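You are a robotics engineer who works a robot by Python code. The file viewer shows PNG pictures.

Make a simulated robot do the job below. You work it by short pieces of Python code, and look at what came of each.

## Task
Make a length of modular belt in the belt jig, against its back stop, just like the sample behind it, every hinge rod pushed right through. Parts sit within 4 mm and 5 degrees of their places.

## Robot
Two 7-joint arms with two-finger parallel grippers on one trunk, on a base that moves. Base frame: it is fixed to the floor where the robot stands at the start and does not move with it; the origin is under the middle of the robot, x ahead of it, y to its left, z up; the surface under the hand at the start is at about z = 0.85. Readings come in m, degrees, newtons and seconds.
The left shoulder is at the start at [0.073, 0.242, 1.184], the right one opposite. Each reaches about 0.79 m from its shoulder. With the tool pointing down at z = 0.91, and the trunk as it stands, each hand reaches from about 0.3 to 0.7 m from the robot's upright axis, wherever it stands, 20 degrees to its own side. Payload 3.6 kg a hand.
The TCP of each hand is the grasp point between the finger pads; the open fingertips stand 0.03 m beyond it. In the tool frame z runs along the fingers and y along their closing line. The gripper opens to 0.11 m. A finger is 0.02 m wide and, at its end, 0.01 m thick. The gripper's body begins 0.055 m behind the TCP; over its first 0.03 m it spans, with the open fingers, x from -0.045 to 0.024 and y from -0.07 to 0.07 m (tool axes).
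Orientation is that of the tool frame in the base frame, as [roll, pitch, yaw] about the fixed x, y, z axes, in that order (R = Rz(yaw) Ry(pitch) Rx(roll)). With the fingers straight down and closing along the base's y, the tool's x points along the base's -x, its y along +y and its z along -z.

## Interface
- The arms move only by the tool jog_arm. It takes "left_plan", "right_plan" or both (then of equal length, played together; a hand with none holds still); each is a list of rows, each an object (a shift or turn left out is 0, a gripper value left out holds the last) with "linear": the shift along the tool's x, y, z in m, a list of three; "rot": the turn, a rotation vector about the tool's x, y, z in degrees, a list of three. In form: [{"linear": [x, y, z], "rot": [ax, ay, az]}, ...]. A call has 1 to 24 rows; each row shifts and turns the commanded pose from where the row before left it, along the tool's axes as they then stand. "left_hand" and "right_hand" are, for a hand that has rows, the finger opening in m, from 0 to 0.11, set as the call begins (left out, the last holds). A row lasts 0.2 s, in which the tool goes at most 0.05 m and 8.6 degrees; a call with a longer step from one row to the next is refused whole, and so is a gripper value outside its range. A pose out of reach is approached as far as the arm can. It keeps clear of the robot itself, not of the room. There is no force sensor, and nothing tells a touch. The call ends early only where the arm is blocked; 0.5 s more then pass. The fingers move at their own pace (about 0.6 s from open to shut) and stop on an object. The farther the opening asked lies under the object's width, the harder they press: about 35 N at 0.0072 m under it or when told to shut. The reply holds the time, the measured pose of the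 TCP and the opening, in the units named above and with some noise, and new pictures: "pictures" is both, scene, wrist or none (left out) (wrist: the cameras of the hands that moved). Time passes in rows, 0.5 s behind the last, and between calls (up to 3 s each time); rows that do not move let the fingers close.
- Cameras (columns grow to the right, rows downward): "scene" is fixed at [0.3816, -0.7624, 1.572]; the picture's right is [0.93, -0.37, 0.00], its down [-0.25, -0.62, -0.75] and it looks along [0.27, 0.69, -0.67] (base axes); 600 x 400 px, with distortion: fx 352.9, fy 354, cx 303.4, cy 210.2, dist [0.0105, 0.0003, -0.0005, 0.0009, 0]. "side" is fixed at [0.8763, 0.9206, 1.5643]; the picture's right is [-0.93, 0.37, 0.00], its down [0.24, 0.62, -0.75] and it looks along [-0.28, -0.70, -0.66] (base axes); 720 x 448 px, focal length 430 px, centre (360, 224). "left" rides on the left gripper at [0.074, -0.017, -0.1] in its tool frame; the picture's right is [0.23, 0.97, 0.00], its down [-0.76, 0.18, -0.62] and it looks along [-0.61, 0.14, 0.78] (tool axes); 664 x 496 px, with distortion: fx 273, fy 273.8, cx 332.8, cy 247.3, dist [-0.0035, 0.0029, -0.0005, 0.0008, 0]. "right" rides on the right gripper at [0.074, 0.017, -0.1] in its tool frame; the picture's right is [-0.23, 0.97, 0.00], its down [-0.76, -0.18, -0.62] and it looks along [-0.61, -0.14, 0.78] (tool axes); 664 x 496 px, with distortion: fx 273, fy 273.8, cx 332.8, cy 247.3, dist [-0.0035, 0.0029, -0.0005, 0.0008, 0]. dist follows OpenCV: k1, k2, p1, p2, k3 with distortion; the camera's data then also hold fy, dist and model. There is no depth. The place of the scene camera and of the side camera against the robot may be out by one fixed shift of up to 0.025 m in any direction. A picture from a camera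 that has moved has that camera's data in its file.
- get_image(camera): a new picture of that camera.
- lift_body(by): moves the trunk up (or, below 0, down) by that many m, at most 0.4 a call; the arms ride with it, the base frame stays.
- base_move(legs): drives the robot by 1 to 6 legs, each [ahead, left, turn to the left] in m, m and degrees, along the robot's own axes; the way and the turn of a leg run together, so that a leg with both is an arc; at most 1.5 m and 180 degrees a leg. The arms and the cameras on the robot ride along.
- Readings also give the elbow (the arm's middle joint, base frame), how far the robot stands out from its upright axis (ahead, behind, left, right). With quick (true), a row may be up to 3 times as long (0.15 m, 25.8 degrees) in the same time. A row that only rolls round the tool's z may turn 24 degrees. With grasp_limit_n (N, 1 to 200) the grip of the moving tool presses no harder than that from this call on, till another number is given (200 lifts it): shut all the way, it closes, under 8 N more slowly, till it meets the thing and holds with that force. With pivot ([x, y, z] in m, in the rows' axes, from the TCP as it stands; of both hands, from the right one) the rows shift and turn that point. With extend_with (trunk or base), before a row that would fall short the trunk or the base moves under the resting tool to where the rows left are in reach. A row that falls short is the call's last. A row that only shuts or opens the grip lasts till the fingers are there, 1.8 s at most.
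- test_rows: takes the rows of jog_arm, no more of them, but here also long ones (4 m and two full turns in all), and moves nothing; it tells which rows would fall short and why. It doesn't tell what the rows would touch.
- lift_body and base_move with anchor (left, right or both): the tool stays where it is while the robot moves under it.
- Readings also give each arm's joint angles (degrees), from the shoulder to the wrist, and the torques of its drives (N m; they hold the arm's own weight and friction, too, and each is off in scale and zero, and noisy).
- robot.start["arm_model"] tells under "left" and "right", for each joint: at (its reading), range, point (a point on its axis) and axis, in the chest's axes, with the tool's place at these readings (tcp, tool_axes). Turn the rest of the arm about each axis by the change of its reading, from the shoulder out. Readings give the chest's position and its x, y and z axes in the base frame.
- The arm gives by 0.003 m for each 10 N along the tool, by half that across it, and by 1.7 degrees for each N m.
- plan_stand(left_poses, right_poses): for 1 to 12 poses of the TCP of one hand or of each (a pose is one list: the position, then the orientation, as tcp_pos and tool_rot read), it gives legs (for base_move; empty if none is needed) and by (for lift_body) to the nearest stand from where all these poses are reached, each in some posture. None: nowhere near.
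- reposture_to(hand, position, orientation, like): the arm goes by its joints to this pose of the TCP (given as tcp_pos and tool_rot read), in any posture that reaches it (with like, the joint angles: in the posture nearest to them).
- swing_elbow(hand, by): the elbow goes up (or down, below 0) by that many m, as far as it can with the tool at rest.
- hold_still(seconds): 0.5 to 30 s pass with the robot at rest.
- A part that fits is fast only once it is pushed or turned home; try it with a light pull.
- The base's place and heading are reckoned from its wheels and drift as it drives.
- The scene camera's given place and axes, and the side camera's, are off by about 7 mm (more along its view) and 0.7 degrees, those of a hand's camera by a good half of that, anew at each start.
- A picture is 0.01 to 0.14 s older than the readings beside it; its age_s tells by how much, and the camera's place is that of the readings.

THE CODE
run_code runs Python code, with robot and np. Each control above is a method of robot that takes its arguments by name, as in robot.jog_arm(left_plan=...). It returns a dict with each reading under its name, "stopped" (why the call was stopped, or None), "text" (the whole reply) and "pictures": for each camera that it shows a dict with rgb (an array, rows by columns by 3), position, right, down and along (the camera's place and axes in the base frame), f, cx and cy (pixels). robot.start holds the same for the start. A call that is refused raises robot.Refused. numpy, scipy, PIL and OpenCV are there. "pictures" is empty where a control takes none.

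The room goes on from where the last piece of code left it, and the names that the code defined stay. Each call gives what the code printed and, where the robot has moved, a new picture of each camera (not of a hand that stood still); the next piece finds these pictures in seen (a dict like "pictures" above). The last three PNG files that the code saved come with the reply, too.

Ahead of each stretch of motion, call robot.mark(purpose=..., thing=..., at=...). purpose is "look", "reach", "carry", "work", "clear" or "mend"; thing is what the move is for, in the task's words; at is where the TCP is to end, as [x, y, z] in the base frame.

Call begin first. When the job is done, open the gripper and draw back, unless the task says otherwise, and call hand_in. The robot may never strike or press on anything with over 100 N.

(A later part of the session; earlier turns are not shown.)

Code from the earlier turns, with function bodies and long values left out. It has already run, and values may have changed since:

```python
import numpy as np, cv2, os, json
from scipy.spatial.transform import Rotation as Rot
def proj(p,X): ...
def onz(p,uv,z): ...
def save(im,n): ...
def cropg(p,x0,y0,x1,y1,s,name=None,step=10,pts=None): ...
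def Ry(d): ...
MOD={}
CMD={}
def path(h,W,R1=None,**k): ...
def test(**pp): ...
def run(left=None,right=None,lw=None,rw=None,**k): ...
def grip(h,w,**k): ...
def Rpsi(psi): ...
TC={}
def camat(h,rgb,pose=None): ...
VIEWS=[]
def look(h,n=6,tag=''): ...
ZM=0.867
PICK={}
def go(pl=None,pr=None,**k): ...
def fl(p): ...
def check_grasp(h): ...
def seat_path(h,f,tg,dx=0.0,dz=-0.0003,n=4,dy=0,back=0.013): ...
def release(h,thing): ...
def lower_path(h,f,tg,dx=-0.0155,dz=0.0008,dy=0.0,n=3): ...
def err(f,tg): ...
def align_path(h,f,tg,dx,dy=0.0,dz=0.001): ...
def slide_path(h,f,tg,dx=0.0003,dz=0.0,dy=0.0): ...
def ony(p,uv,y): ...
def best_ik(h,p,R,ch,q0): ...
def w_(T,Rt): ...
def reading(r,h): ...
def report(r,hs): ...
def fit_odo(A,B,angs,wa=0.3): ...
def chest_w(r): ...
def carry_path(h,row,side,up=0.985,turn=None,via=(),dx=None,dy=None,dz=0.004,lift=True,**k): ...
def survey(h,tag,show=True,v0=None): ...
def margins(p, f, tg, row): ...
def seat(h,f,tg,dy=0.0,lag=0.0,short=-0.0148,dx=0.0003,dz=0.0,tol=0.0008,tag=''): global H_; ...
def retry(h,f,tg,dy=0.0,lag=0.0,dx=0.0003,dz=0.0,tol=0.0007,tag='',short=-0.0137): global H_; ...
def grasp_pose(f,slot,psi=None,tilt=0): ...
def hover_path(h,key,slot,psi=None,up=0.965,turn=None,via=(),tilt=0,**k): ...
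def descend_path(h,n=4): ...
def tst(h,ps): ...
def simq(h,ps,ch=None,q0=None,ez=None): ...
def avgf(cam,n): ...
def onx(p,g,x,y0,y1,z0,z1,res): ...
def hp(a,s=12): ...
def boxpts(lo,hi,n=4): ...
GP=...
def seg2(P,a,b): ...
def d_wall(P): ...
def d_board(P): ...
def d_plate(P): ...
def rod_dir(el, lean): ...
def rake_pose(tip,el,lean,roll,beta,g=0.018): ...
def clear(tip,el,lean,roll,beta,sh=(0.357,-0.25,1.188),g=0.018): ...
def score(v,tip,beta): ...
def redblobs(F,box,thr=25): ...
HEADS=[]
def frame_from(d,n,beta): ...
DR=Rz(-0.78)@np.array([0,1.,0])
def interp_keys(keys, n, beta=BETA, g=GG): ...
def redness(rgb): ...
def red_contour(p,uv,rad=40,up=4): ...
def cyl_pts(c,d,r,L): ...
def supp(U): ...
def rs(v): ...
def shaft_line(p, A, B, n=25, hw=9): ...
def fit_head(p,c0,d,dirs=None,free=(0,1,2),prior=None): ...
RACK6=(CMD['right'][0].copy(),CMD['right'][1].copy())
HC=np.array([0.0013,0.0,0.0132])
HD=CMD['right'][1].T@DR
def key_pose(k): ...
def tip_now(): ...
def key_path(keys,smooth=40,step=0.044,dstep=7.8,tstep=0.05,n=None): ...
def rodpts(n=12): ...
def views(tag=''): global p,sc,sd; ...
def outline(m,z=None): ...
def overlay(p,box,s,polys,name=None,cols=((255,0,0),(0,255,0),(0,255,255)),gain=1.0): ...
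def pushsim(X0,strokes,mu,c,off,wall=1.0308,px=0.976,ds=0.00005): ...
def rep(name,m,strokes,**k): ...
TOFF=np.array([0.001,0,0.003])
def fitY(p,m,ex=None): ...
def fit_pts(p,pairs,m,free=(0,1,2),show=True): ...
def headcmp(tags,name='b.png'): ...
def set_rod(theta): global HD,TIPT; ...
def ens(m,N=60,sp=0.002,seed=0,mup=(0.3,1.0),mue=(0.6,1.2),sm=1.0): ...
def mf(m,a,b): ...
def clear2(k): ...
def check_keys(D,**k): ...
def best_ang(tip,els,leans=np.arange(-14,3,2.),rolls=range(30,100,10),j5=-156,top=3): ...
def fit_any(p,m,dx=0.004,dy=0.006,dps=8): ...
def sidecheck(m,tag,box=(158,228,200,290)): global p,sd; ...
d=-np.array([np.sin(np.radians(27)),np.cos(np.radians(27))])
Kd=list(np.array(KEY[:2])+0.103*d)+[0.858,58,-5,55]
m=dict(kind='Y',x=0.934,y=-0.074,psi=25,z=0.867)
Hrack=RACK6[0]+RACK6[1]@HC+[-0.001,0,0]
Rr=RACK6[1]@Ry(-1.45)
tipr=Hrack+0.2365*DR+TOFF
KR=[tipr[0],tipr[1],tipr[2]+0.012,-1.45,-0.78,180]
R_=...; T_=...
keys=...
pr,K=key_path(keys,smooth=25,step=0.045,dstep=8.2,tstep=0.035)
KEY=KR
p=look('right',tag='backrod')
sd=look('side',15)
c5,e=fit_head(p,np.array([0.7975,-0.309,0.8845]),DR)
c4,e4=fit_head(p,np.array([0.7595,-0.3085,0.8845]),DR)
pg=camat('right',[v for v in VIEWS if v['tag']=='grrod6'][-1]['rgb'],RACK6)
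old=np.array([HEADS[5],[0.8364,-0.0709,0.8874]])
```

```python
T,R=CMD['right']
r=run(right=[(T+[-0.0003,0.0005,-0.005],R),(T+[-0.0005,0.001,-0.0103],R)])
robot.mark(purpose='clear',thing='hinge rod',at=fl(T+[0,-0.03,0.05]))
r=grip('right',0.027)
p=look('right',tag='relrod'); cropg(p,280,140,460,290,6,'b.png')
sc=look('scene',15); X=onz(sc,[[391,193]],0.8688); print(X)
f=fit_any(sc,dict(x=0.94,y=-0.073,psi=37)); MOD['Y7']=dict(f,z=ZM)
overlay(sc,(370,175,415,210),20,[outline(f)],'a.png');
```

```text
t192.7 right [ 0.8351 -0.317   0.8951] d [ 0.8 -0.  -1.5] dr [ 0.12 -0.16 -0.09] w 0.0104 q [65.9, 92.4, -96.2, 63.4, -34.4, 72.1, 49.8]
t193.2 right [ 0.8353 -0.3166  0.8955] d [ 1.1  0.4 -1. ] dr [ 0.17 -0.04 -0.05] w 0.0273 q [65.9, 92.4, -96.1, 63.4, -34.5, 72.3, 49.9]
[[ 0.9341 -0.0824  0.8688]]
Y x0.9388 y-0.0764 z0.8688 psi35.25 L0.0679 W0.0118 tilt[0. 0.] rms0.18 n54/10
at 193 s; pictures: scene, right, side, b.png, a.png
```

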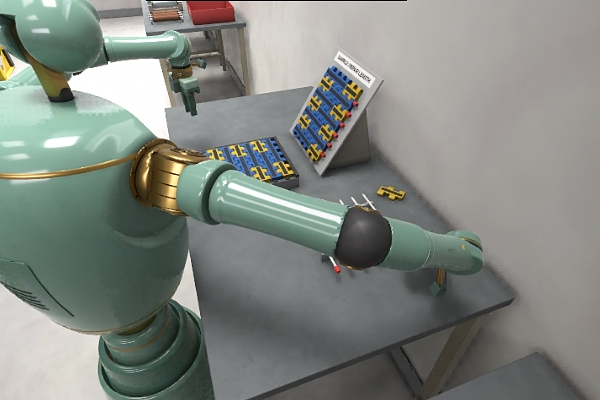

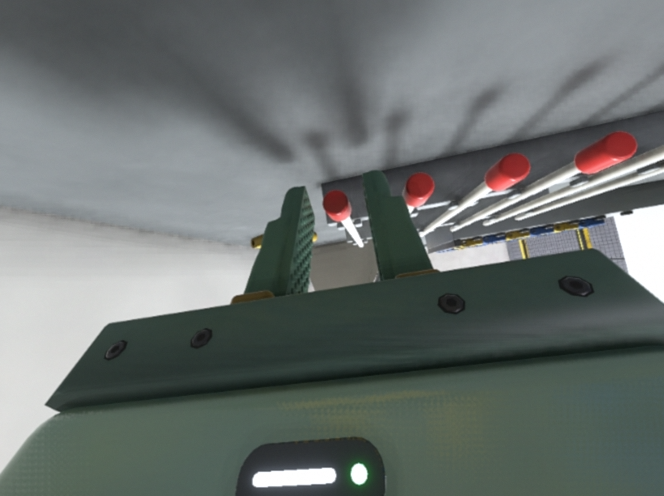

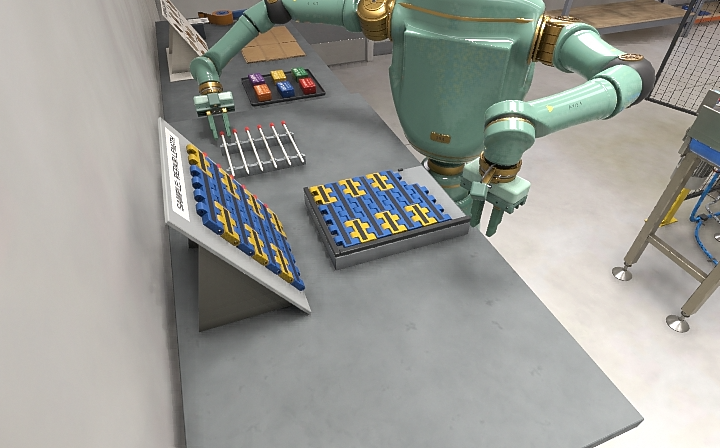

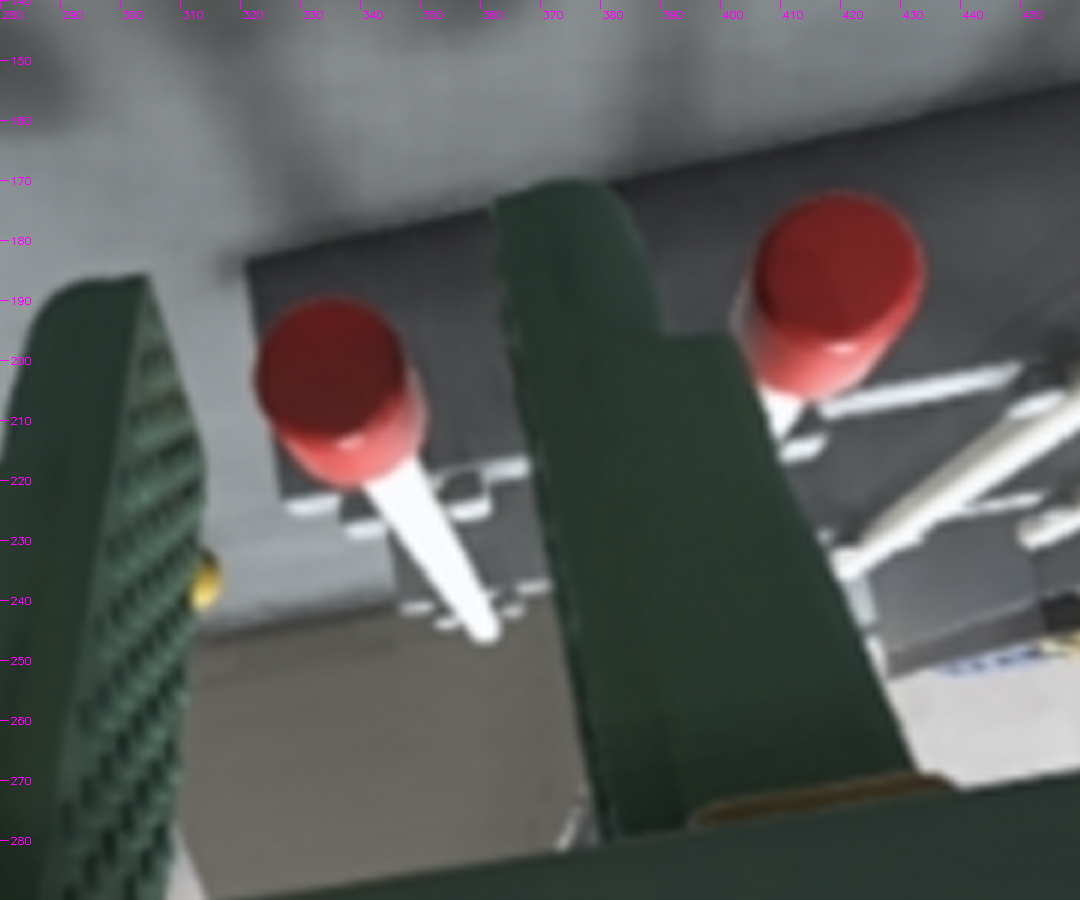

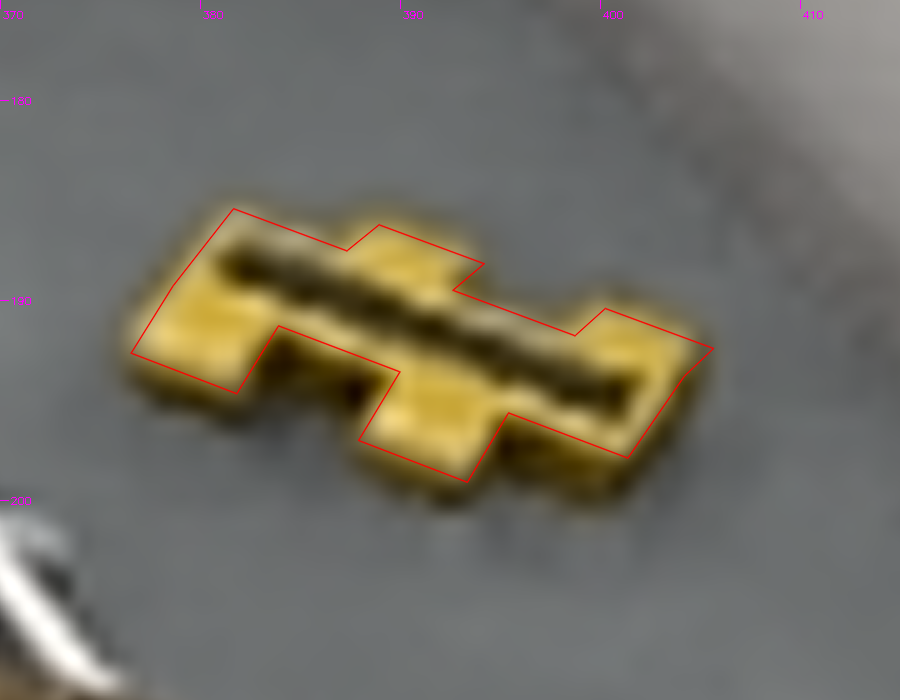

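```python
def path_clear(ps,h='right',sub=4):
    out=[]; prev=tuple(CMD[h])
    for cur in ps:
        rv=Rot.from_matrix(cur[1]@prev[1].T).as_rotvec()
        for s in np.linspace(0,1,sub+1)[1:]:
            T=prev[0]+s*(cur[0]-prev[0]); R=Rot.from_rotvec(rv*s).as_matrix()@prev[1]; P=GP[:,:3]@R.T+T; rr=GP[:,3]
            out.append([(d_wall(P)-rr).min(),(np.minimum(d_board(P),d_plate(P))-rr).min(),(P[:,2]-rr).min()])
        prev=cur
    print('wall %.3f board %.3f lowest %.3f'%tuple(np.min(out,0)))
m=MOD['Y7']; g,R=grasp_pose(m,2,m['psi'],8); T0,R0_=CMD['right']
PICK['right']=dict(key='Y7',slot=2,psi=m['psi'],g=g,tilt=8)
pr=path('right',[T0-0.03*R0_[:,2]+[0,0,0.035],[0.86,-0.22,0.975],[g[0]-0.02,g[1]-0.005,0.97],g+[0,0,0.042]],R,rad=0.037,step=0.042,dstep=8.4,rspan=(0.1,0.85))
print(len(pr),g); path_clear(pr); path_clear([(g,R)]); print(np.round(simq('right',pr)[::2])); tst('right',pr+[(g,R)])
```

```text
19 [ 0.9217 -0.1002  0.8863]
wall 0.020 board 0.122 lowest 0.873
wall 0.014 board 0.125 lowest 0.855
[[  67.   95.  -94.   65.  -39.   74.   52.    0.]
 [  70.   95.  -87.   64.  -55.   84.   46.    0.]
 [  73.   91.  -81.   64.  -69.   90.   39.    0.]
 [  76.   87.  -78.   65.  -83.   95.   30.    0.]
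 [  80.   82.  -76.   66.  -94.   99.   21.    0.]
 [  83.   77.  -77.   66. -104.  102.   12.    0.]
 [  87.   72.  -79.   66. -112.  102.    2.    0.]
 [  89.   68.  -81.   66. -118.  101.   -7.    0.]
 [  90.   64.  -83.   67. -123.   97.  -15.    0.]
 [  87.   55.  -83.   53. -122.   91.  -20.    0.]]
test: every row is in reach
at 193 s; pictures: scene, side
```

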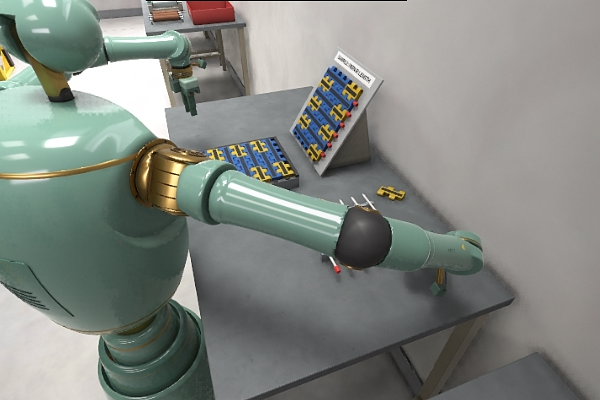

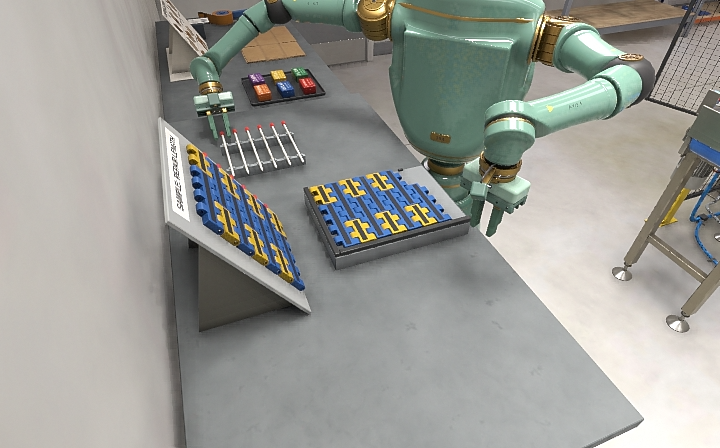

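```python
Rp=Rpsi(-0.7)@Ry(8)
test(right=[pr[6],pr[12],pr[-1],(np.array([0.7,-0.02,0.975]),Rp),(np.array([0.5,0.08,0.975]),Rp),(np.array([0.36,0.108,0.975]),Rp),(np.array([0.36,0.108,0.928]),Rp),(np.array([0.395,0.108,0.926]),Rp)])
robot.mark(purpose='reach',thing='last yellow module',at=fl(g))
r=go(None,pr)
pr=descend_path('right'); path_clear(pr)
r=go(None,pr)
pp=check_grasp('right')
```

```text
test: every row is in reach
t197.5 right [ 0.9213 -0.0979  0.929 ] d [-0.4  2.3  0.7] dr [ 0.13  0.18 -0.06] w 0.0273 q [88.3, 54.9, -86.6, 52.5, -118.7, 89.1, -19.5]
hover Y7 Y x0.9399 y-0.0778 z0.8665 psi35.80 L0.0679 W0.0118 tilt[0. 0.] rms0.08 n54/10 vs map [ 1.1 -1.4  0.6]
wall 0.019 board 0.123 lowest 0.855
t198.5 right [ 0.9241 -0.1013  0.8857] d [ 1.1  0.4 -0.6] dr [ 0.11  0.24 -0.19] w 0.0273 q [82.9, 52.5, -85.2, 47.5, -116.2, 83.3, -20.5]
in tool [ 25.13 -11.74  22.14] want y -9.5 dpsi 0.10 rms0.11 10 w 0.0273
at 199 s; pictures: scene, right, side
```

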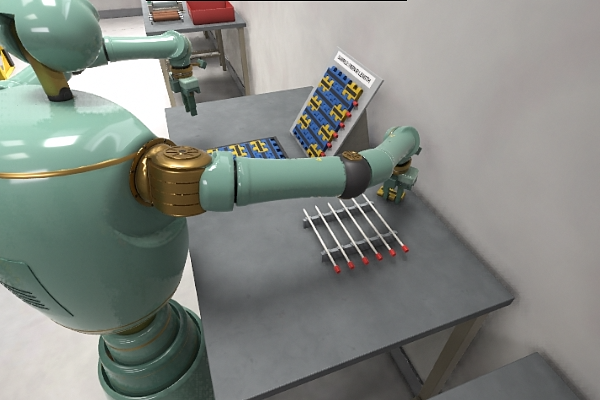

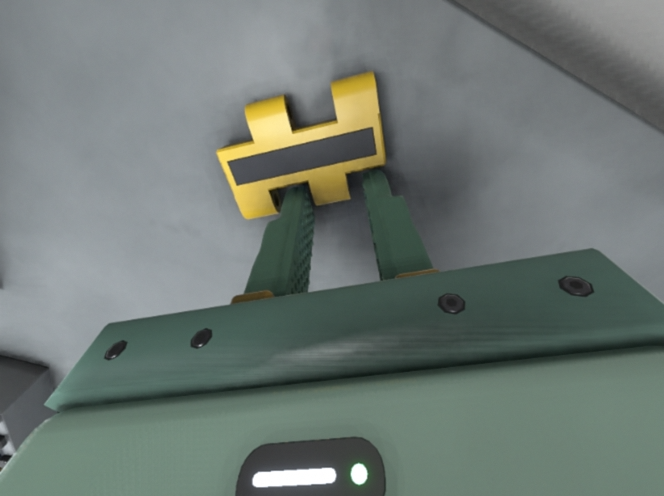

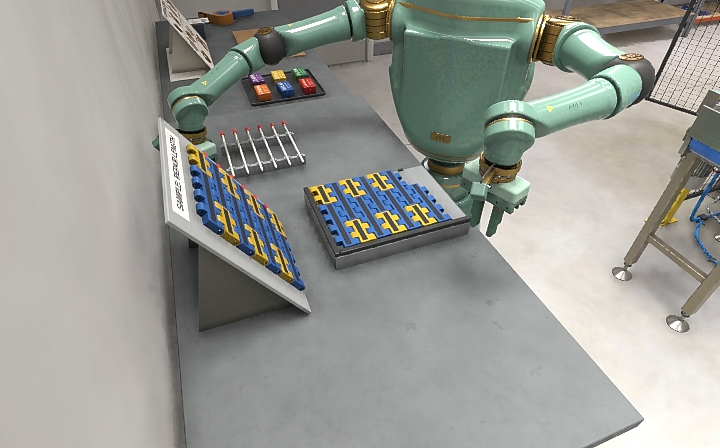

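```python
grip('right',0.009); pp=check_grasp('right')
pr=carry_path('right',7,'R',dy=0.0015,up=0.975); print(len(pr),pr[-1][0]); path_clear(pr); print(np.round(simq('right',pr)[::3]))
robot.mark(purpose='carry',thing='yellow module of row 7',at=fl(pr[-1][0]))
r=go(None,pr)
H_='right'
p,f,tg=survey('right','pre7R',v0=[0.002,-0.003,0,0])
```

```text
t199.1 right [ 0.9239 -0.1014  0.8858] d [ 0.9  0.3 -0.5] dr [ 0.17  0.21 -0.15] w 0.0171 q [82.9, 52.5, -85.2, 47.5, -116.1, 83.3, -20.6]
in tool [25.32 -9.94 22.02] want y -9.5 dpsi 1.26 rms0.11 10 w 0.0171
21 [0.3623 0.1089 0.9304]
wall 0.019 board 0.099 lowest 0.860
[[  85.   54.  -86.   50. -117.   86.  -20.    0.]
 [  94.   61.  -88.   71. -124.   96.   -8.    0.]
 [  93.   64.  -87.   97. -130.  100.   22.    0.]
 [  92.   60.  -87.  114. -136.  107.   48.    0.]
 [  91.   48.  -86.  123. -141.  116.   73.    0.]
 [  89.   30.  -86.  125. -146.  125.   95.    0.]
 [  88.   10.  -87.  119. -149.  130.  107.    0.]]
t203.7 right [0.3631 0.1088 0.9284] d [ 0.8 -0.1 -2. ] dr [-0.27  0.   -0.01] w 0.0171 q [87.4, 6.7, -94.8, 116.0, -146.0, 119.4, 115.2]
held [25.33 -9.91 22.06] 1.22 rms0.12 10 tilt [-1.   1.6]
group [(6, 'R'), (7, 'L'), (6, 'L')] [ 1.15 -1.92  2.55] 0.04 n[49, 93, 0] ends[20, 23, 0] rms0.67
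   (6, 'R') [-0.11 -0.44] -0.04 n[50] ends[21] rms0.26
   (7, 'L') [0.  0.7] 0.22 n[92] ends[23] rms0.23
   (6, 'L') [0. 0.] 0.00 n[0] ends[0] rms0.00
held - target (mm) [-30.18   3.52   2.41] dpsi -0.26 tg psi -0.45
torques [8.27, -1.37, 8.54, 1.1, -0.11, -0.08, -0.1]
at 204 s; pictures: scene, right, side, a.png
```

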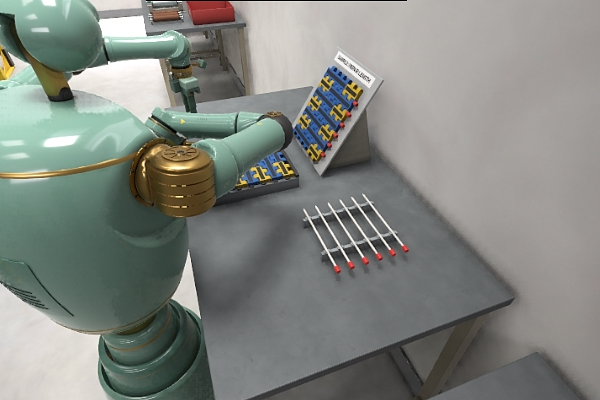

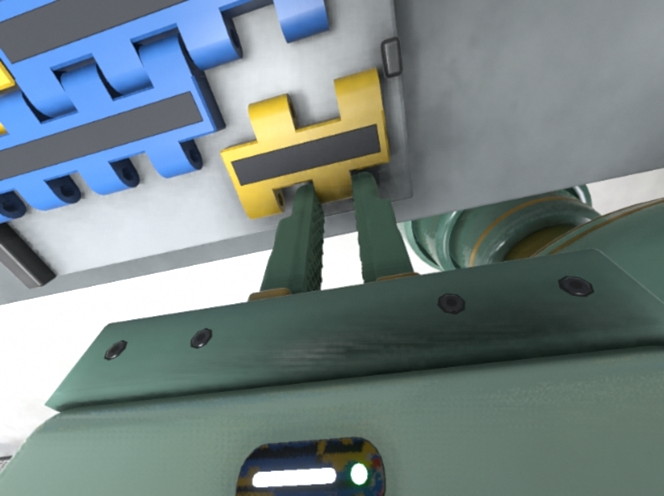

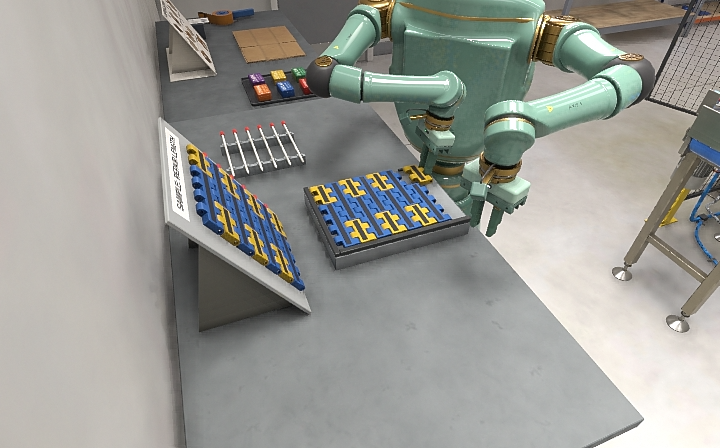

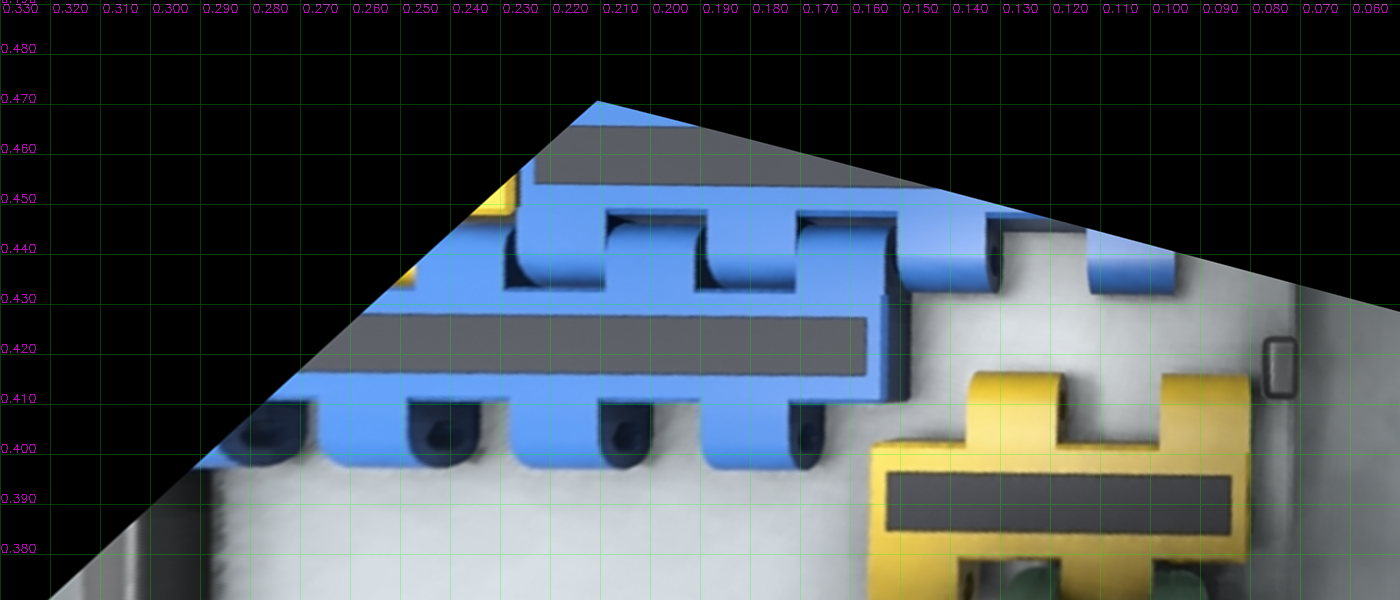

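```python
r=run(right=align_path('right',f,tg,-0.025,dy=-0.0003,dz=0.0010))
p,f,tg=survey('right','low7R',v0=[0.001,-0.002,0.002,0]); margins(p,f,tg,7)
```

```text
t204.7 right [0.368  0.1041 0.9282] d [ 0.6 -0.9 -0.7] dr [-0.11  0.08 -0.01] w 0.0171 q [87.4, 8.1, -94.9, 117.3, -146.1, 119.1, 115.0]
held [25.33 -9.92 22.07] 1.21 rms0.12 10 tilt [-0.9  1.7]
group [(6, 'R'), (7, 'L'), (6, 'L')] [ 1.63 -1.85  1.41] 0.03 n[69, 93, 0] ends[25, 23, 0] rms0.60
   (6, 'R') [-0.04 -0.17] 0.03 n[69] ends[25] rms0.23
   (7, 'L') [0.01 0.83] 0.26 n[92] ends[23] rms0.13
   (6, 'L') [0. 0.] 0.00 n[0] ends[0] rms0.00
held - target (mm) [-25.47  -0.37   2.14] dpsi -0.01 tg psi -0.45
torques [8.48, -1.22, 8.22, 0.66, 0.13, -0.04, -0.09]
play left/right [(np.float64(1.3), np.float64(1.0)), (np.float64(1.4), None)] widths [np.float64(16.0), np.float64(16.8), np.float64(17.8), np.float64(17.8)]
at 205 s; pictures: scene, right, side, a.png
```

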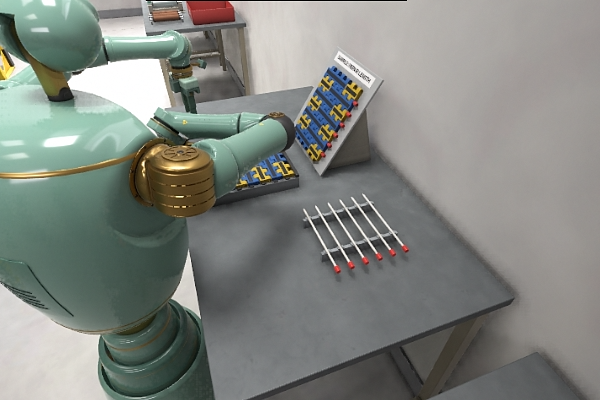

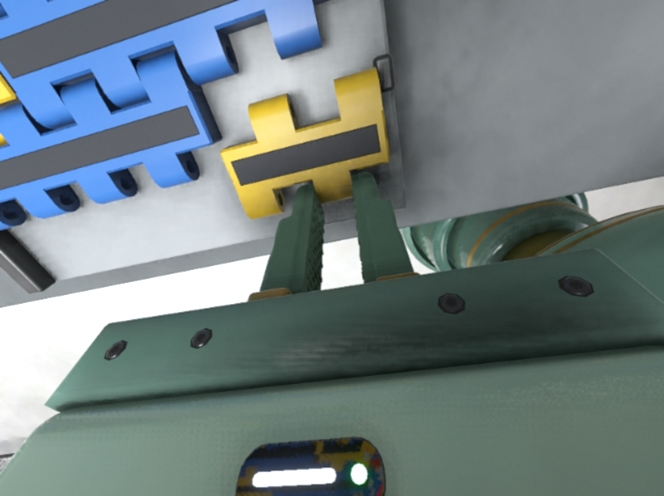

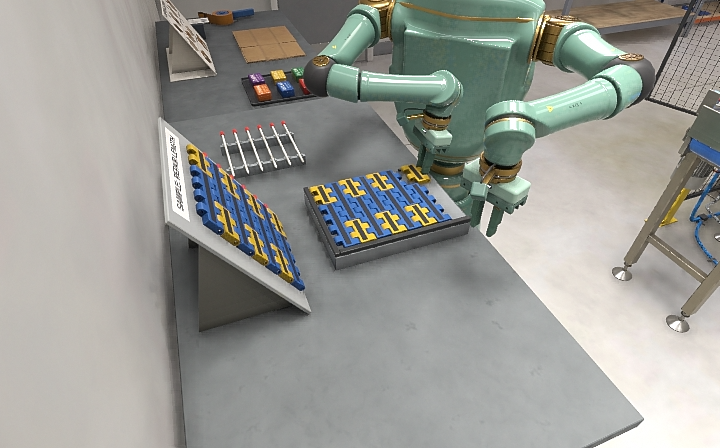

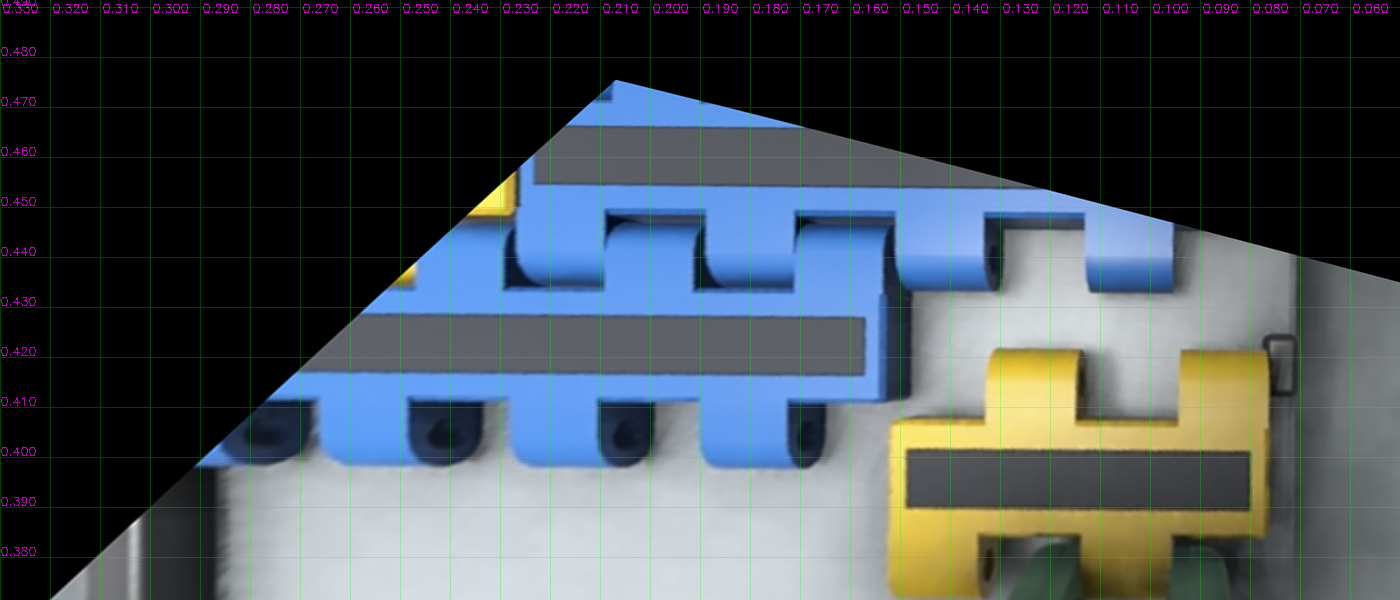

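```python
r=run(right=slide_path('right',f,tg,dx=0.0009,dy=0.0002,dz=0.0003))
p,f,tg=survey('right','in7R',v0=[0.002,-0.002,0.001,0])
```

```text
t205.9 right [0.3952 0.1058 0.9272] d [1.4 0.5 0. ] dr [-0.02  0.15 -0.09] w 0.0171 q [87.9, 12.2, -94.8, 116.9, -145.4, 117.2, 111.8]
held [25.33 -9.93 22.07] 1.21 rms0.12 10 tilt [-1.   1.5]
group [(6, 'R'), (7, 'L'), (6, 'L')] [ 1.83 -2.6   1.14] 0.19 n[119, 117, 20] ends[25, 29, 10] rms0.50
   (6, 'R') [-0.03 -0.28] 0.03 n[119] ends[25] rms0.26
   (7, 'L') [0.08 0.69] 0.16 n[116] ends[28] rms0.08
   (6, 'L') [ 0.   -0.03] 0.00 n[20] ends[10] rms0.79
held - target (mm) [0.58 1.06 0.57] dpsi -0.07 tg psi -0.39
torques [9.04, -1.24, 7.99, 0.85, -0.15, 0.07, -0.05]
at 206 s; pictures: scene, right, side, a.png
```

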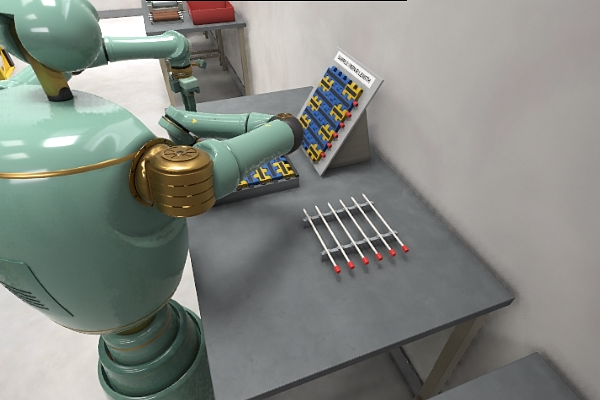

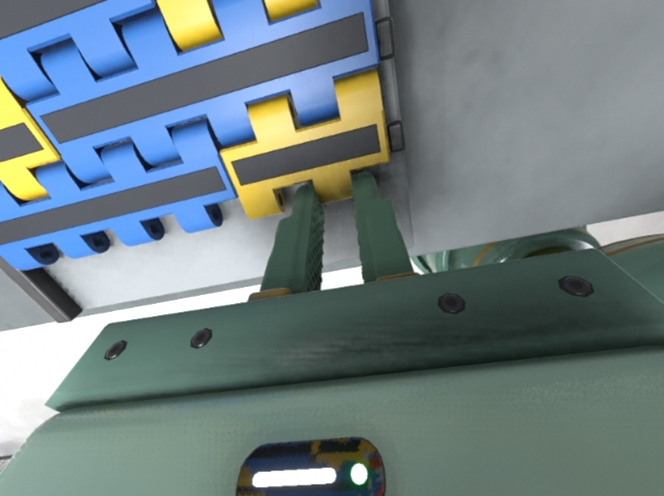

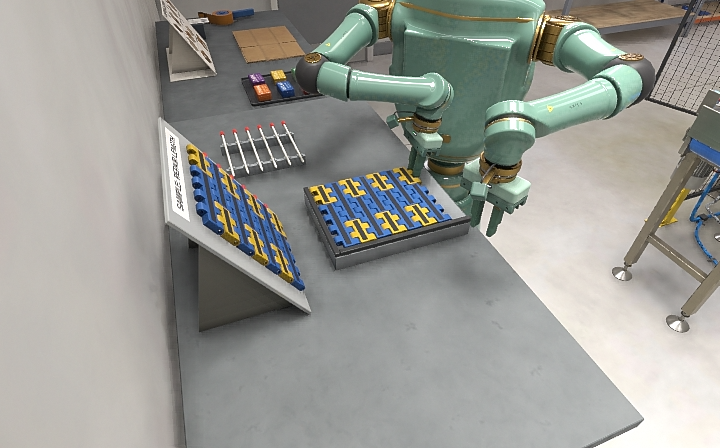

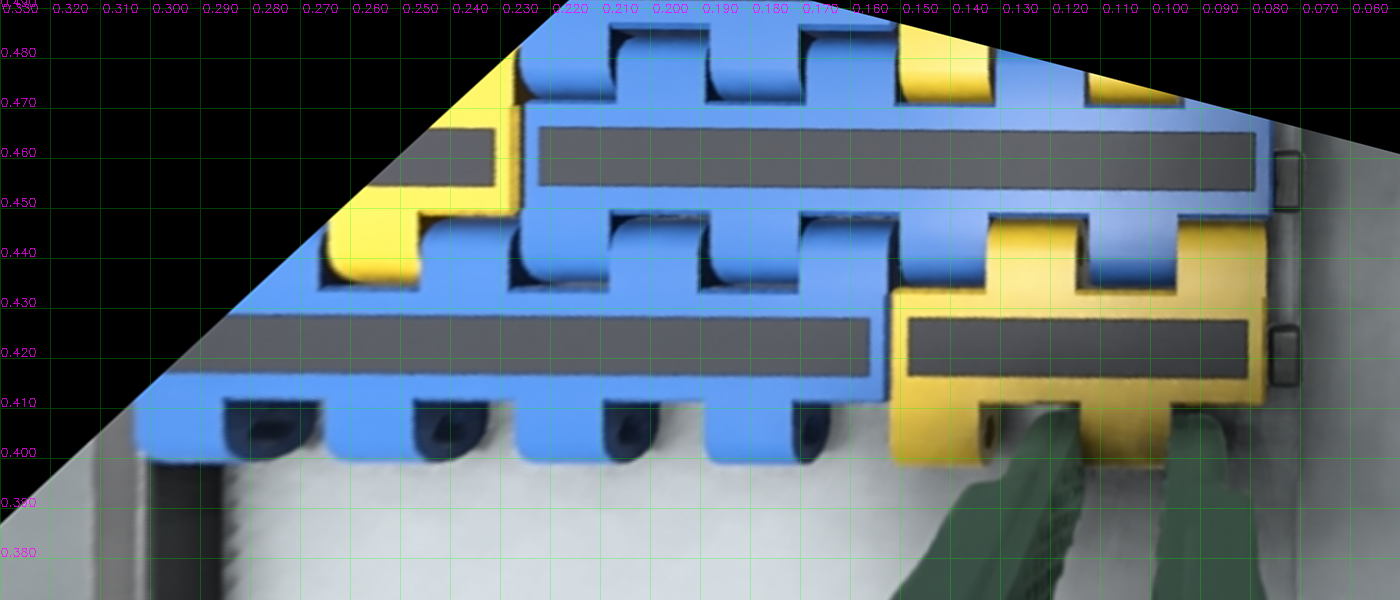

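```python
p,f,tg=release('right','yellow module of row 7')
cam=dict(TC['right'])
for beta in (10,14,17,20,23):
    for g in (0.012,0.026):
        d=np.array([np.sin(np.radians(beta)),0,np.cos(np.radians(beta))]); H=np.array([0,0,g]); n=np.array([d[2],0,-d[0]])
        U=proj(cam,np.array([H,H+0.2365*d,H+0.2465*d,H+0.2365*d+0.007*n]))
        R=frame_from([0,1,0],[0,0,1],beta); P=GP[:,:3]@R.T+([0,0,0.8865]-g*R[:,2]); 
        print(beta,g,np.round(U).tolist(),'lowest %.3f'%(P[:,2]-GP[:,3]).min())
```

```text
t206.7 right [0.3954 0.1055 0.9272] d [1.6 0.2 0.1] dr [-0.1   0.07 -0.17] w 0.0268 q [87.9, 12.2, -94.8, 116.9, -145.3, 117.3, 111.8]
held [ 24.59 -10.06  23.28] 1.11 rms0.10 10 tilt [-0.6  1.3]
group [(6, 'R'), (7, 'L'), (6, 'L')] [ 1.37 -2.48  1.16] 0.17 n[119, 117, 20] ends[25, 29, 10] rms0.51
   (6, 'R') [-0.02 -0.31] 0.02 n[119] ends[25] rms0.25
   (7, 'L') [0.08 0.69] 0.19 n[117] ends[29] rms0.08
   (6, 'L') [ 0.   -0.03] 0.00 n[20] ends[10] rms0.80
held - target (mm) [ 0.5   1.08 -0.75] dpsi -0.16 tg psi -0.40
torques [8.96, -1.0, 8.34, 0.96, 0.0, 0.01, -0.05]
10 0.012 [[337.0, 211.0], [327.0, 63.0], [326.0, 60.0], [325.0, 55.0]] lowest 0.854
10 0.026 [[337.0, 197.0], [327.0, 61.0], [327.0, 59.0], [325.0, 54.0]] lowest 0.856
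14 0.012 [[337.0, 211.0], [323.0, 44.0], [322.0, 41.0], [321.0, 36.0]] lowest 0.859
14 0.026 [[337.0, 197.0], [323.0, 43.0], [323.0, 40.0], [321.0, 35.0]] lowest 0.862
17 0.012 [[337.0, 211.0], [320.0, 29.0], [319.0, 25.0], [318.0, 20.0]] lowest 0.863
17 0.026 [[337.0, 197.0], [320.0, 29.0], [320.0, 26.0], [318.0, 21.0]] lowest 0.867
20 0.012 [[337.0, 211.0], [316.0, 13.0], [316.0, 9.0], [314.0, 4.0]] lowest 0.867
20 0.026 [[337.0, 197.0], [317.0, 14.0], [317.0, 10.0], [315.0, 5.0]] lowest 0.872
23 0.012 [[337.0, 211.0], [313.0, -3.0], [312.0, -8.0], [311.0, -14.0]] lowest 0.870
23 0.026 [[337.0, 197.0], [314.0, -2.0], [313.0, -7.0], [312.0, -12.0]] lowest 0.876
at 207 s; pictures: scene, right, side
```

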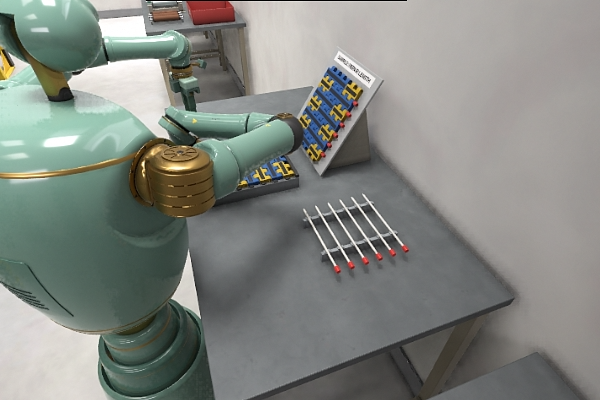

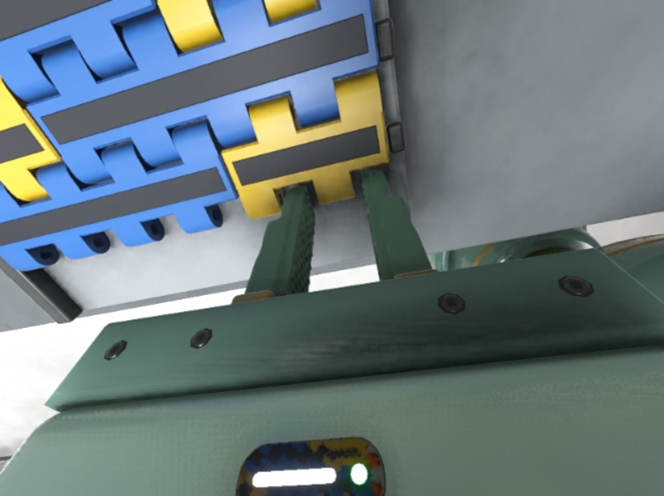

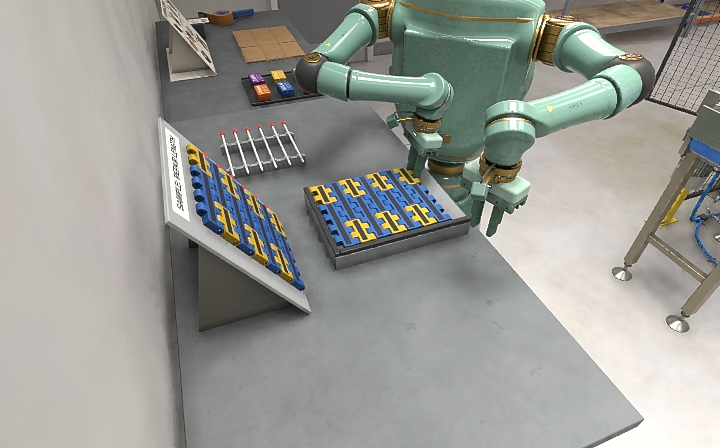

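```python
def boxedges(lo,hi):
    x0,y0,z0=lo;x1,y1,z1=hi
    return np.array([[x0,y0,z0],[x1,y0,z0],[x1,y1,z0],[x0,y1,z0],[x0,y0,z0],[x0,y0,z1],[x1,y0,z1],[x1,y0,z0],[x1,y0,z1],[x1,y1,z1],[x1,y1,z0],[x1,y1,z1],[x0,y1,z1],[x0,y1,z0],[x0,y1,z1],[x0,y0,z1]])
sd=look('side',20); sc=look('scene',20)
T,R=CMD['left']; B=boxedges([-0.045,-0.07,-0.085],[0.024,0.07,-0.055])@R.T+T+[0,0,0.004]
a=overlay(sd,(450,150,545,245),8,[B]); b=overlay(sd,(450,150,545,245),8,[]); save(np.hstack([a,b]),'a.png')
T,R=CMD['right']; B=boxedges([-0.045,-0.07,-0.085],[0.024,0.07,-0.055])@R.T+T+[0,0,0.002]
a=overlay(sd,(385,105,460,180),10,[B]); b=overlay(sd,(385,105,460,180),10,[]); save(np.hstack([a,b]),'b.png')
v=[v for v in VIEWS if v['tag']=='relrod'][-1]; pv=camat('right',v['rgb'],v['cmd']); v2=[v for v in VIEWS if v['tag']=='hovrod6'][-1]; pv2=camat('right',v2['rgb'],v2['cmd'])
cropg(pv2,400,80,664,240,5.5,'c.png');
```

```text
at 207 s; pictures: a.png, b.png, c.png
```

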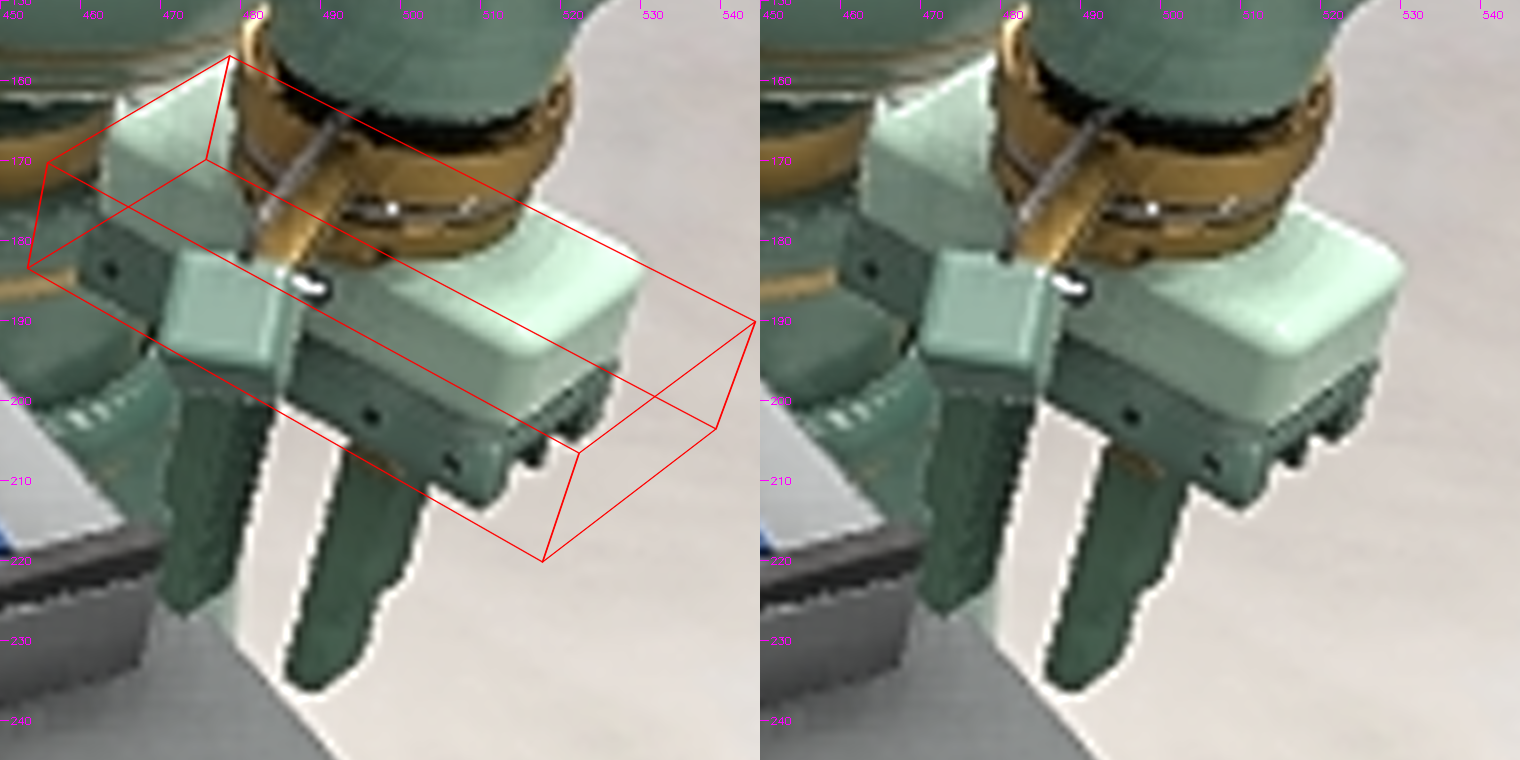

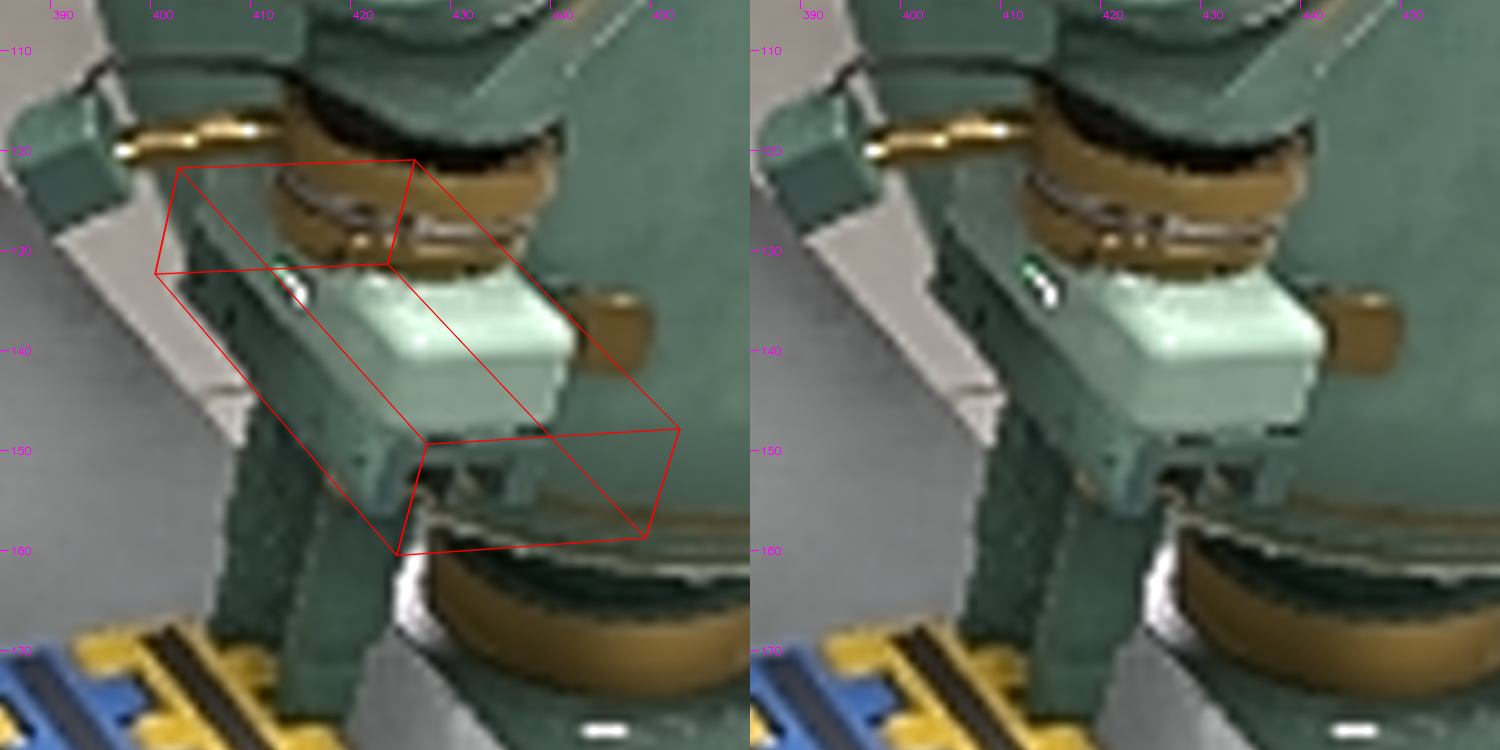

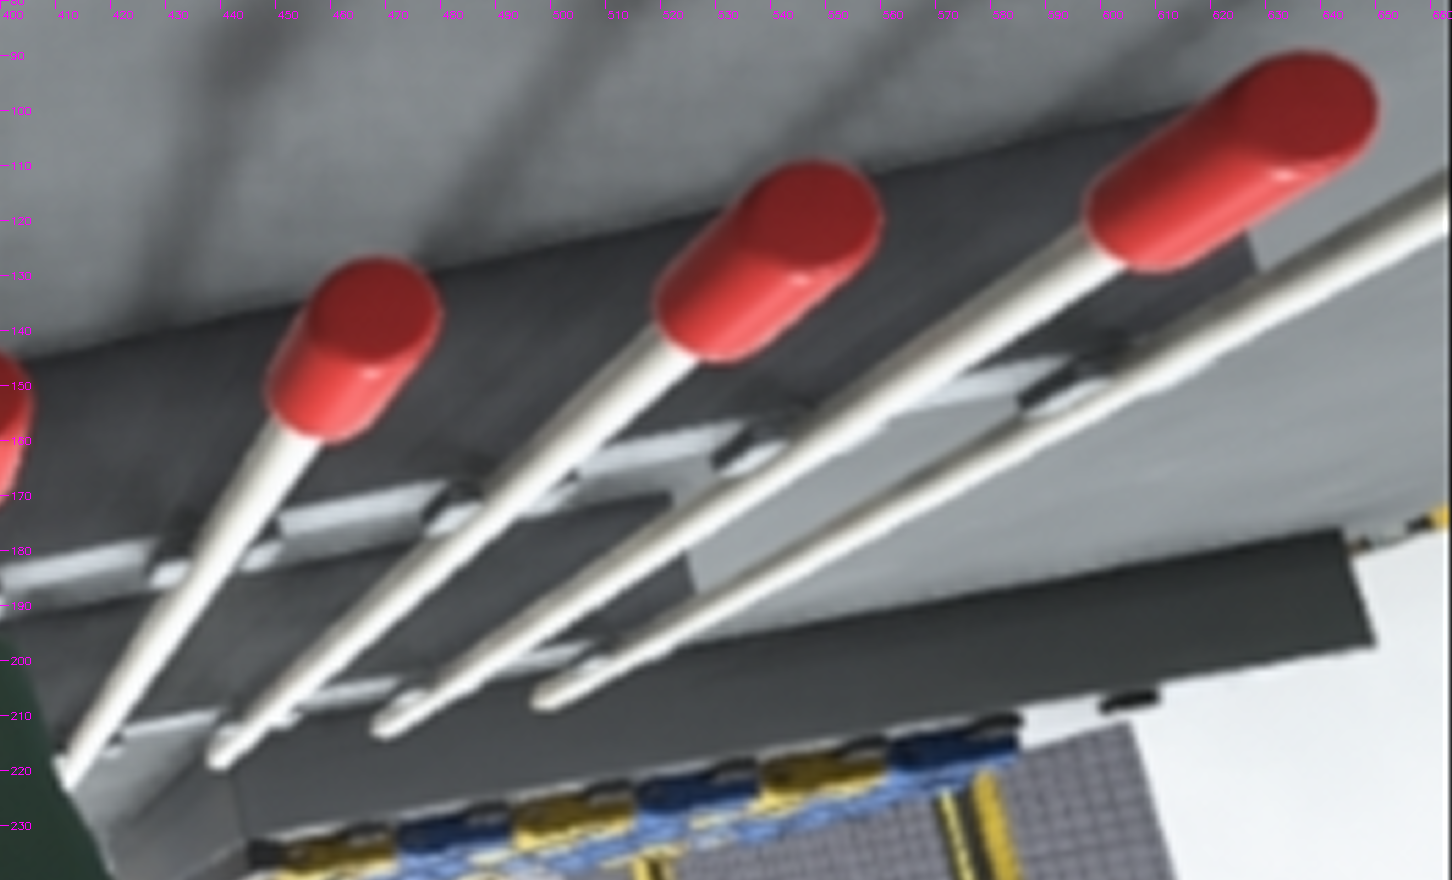

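```python
T,R=CMD['left']; B=boxedges([-0.045,-0.07,-0.085],[0.024,0.07,-0.055])@R.T+T+[0,0,0.004]
a=overlay(sc,(160,55,215,120),13,[B],gain=1.3); b=overlay(sc,(160,55,215,120),13,[],gain=1.3); save(np.hstack([a,b]),'a.png')
pl_=look('left',10,tag='leftpark'); save(cv2.resize(pl_['rgb'],None,fx=2,fy=2,interpolation=cv2.INTER_CUBIC),'b.png')
st=robot.start['pictures']; print(st.keys())
cropg(st['side'],300,60,620,300,4,'c.png');
```

```text
dict_keys(['scene', 'right', 'left', 'side'])
at 207 s; pictures: a.png, b.png, c.png
```

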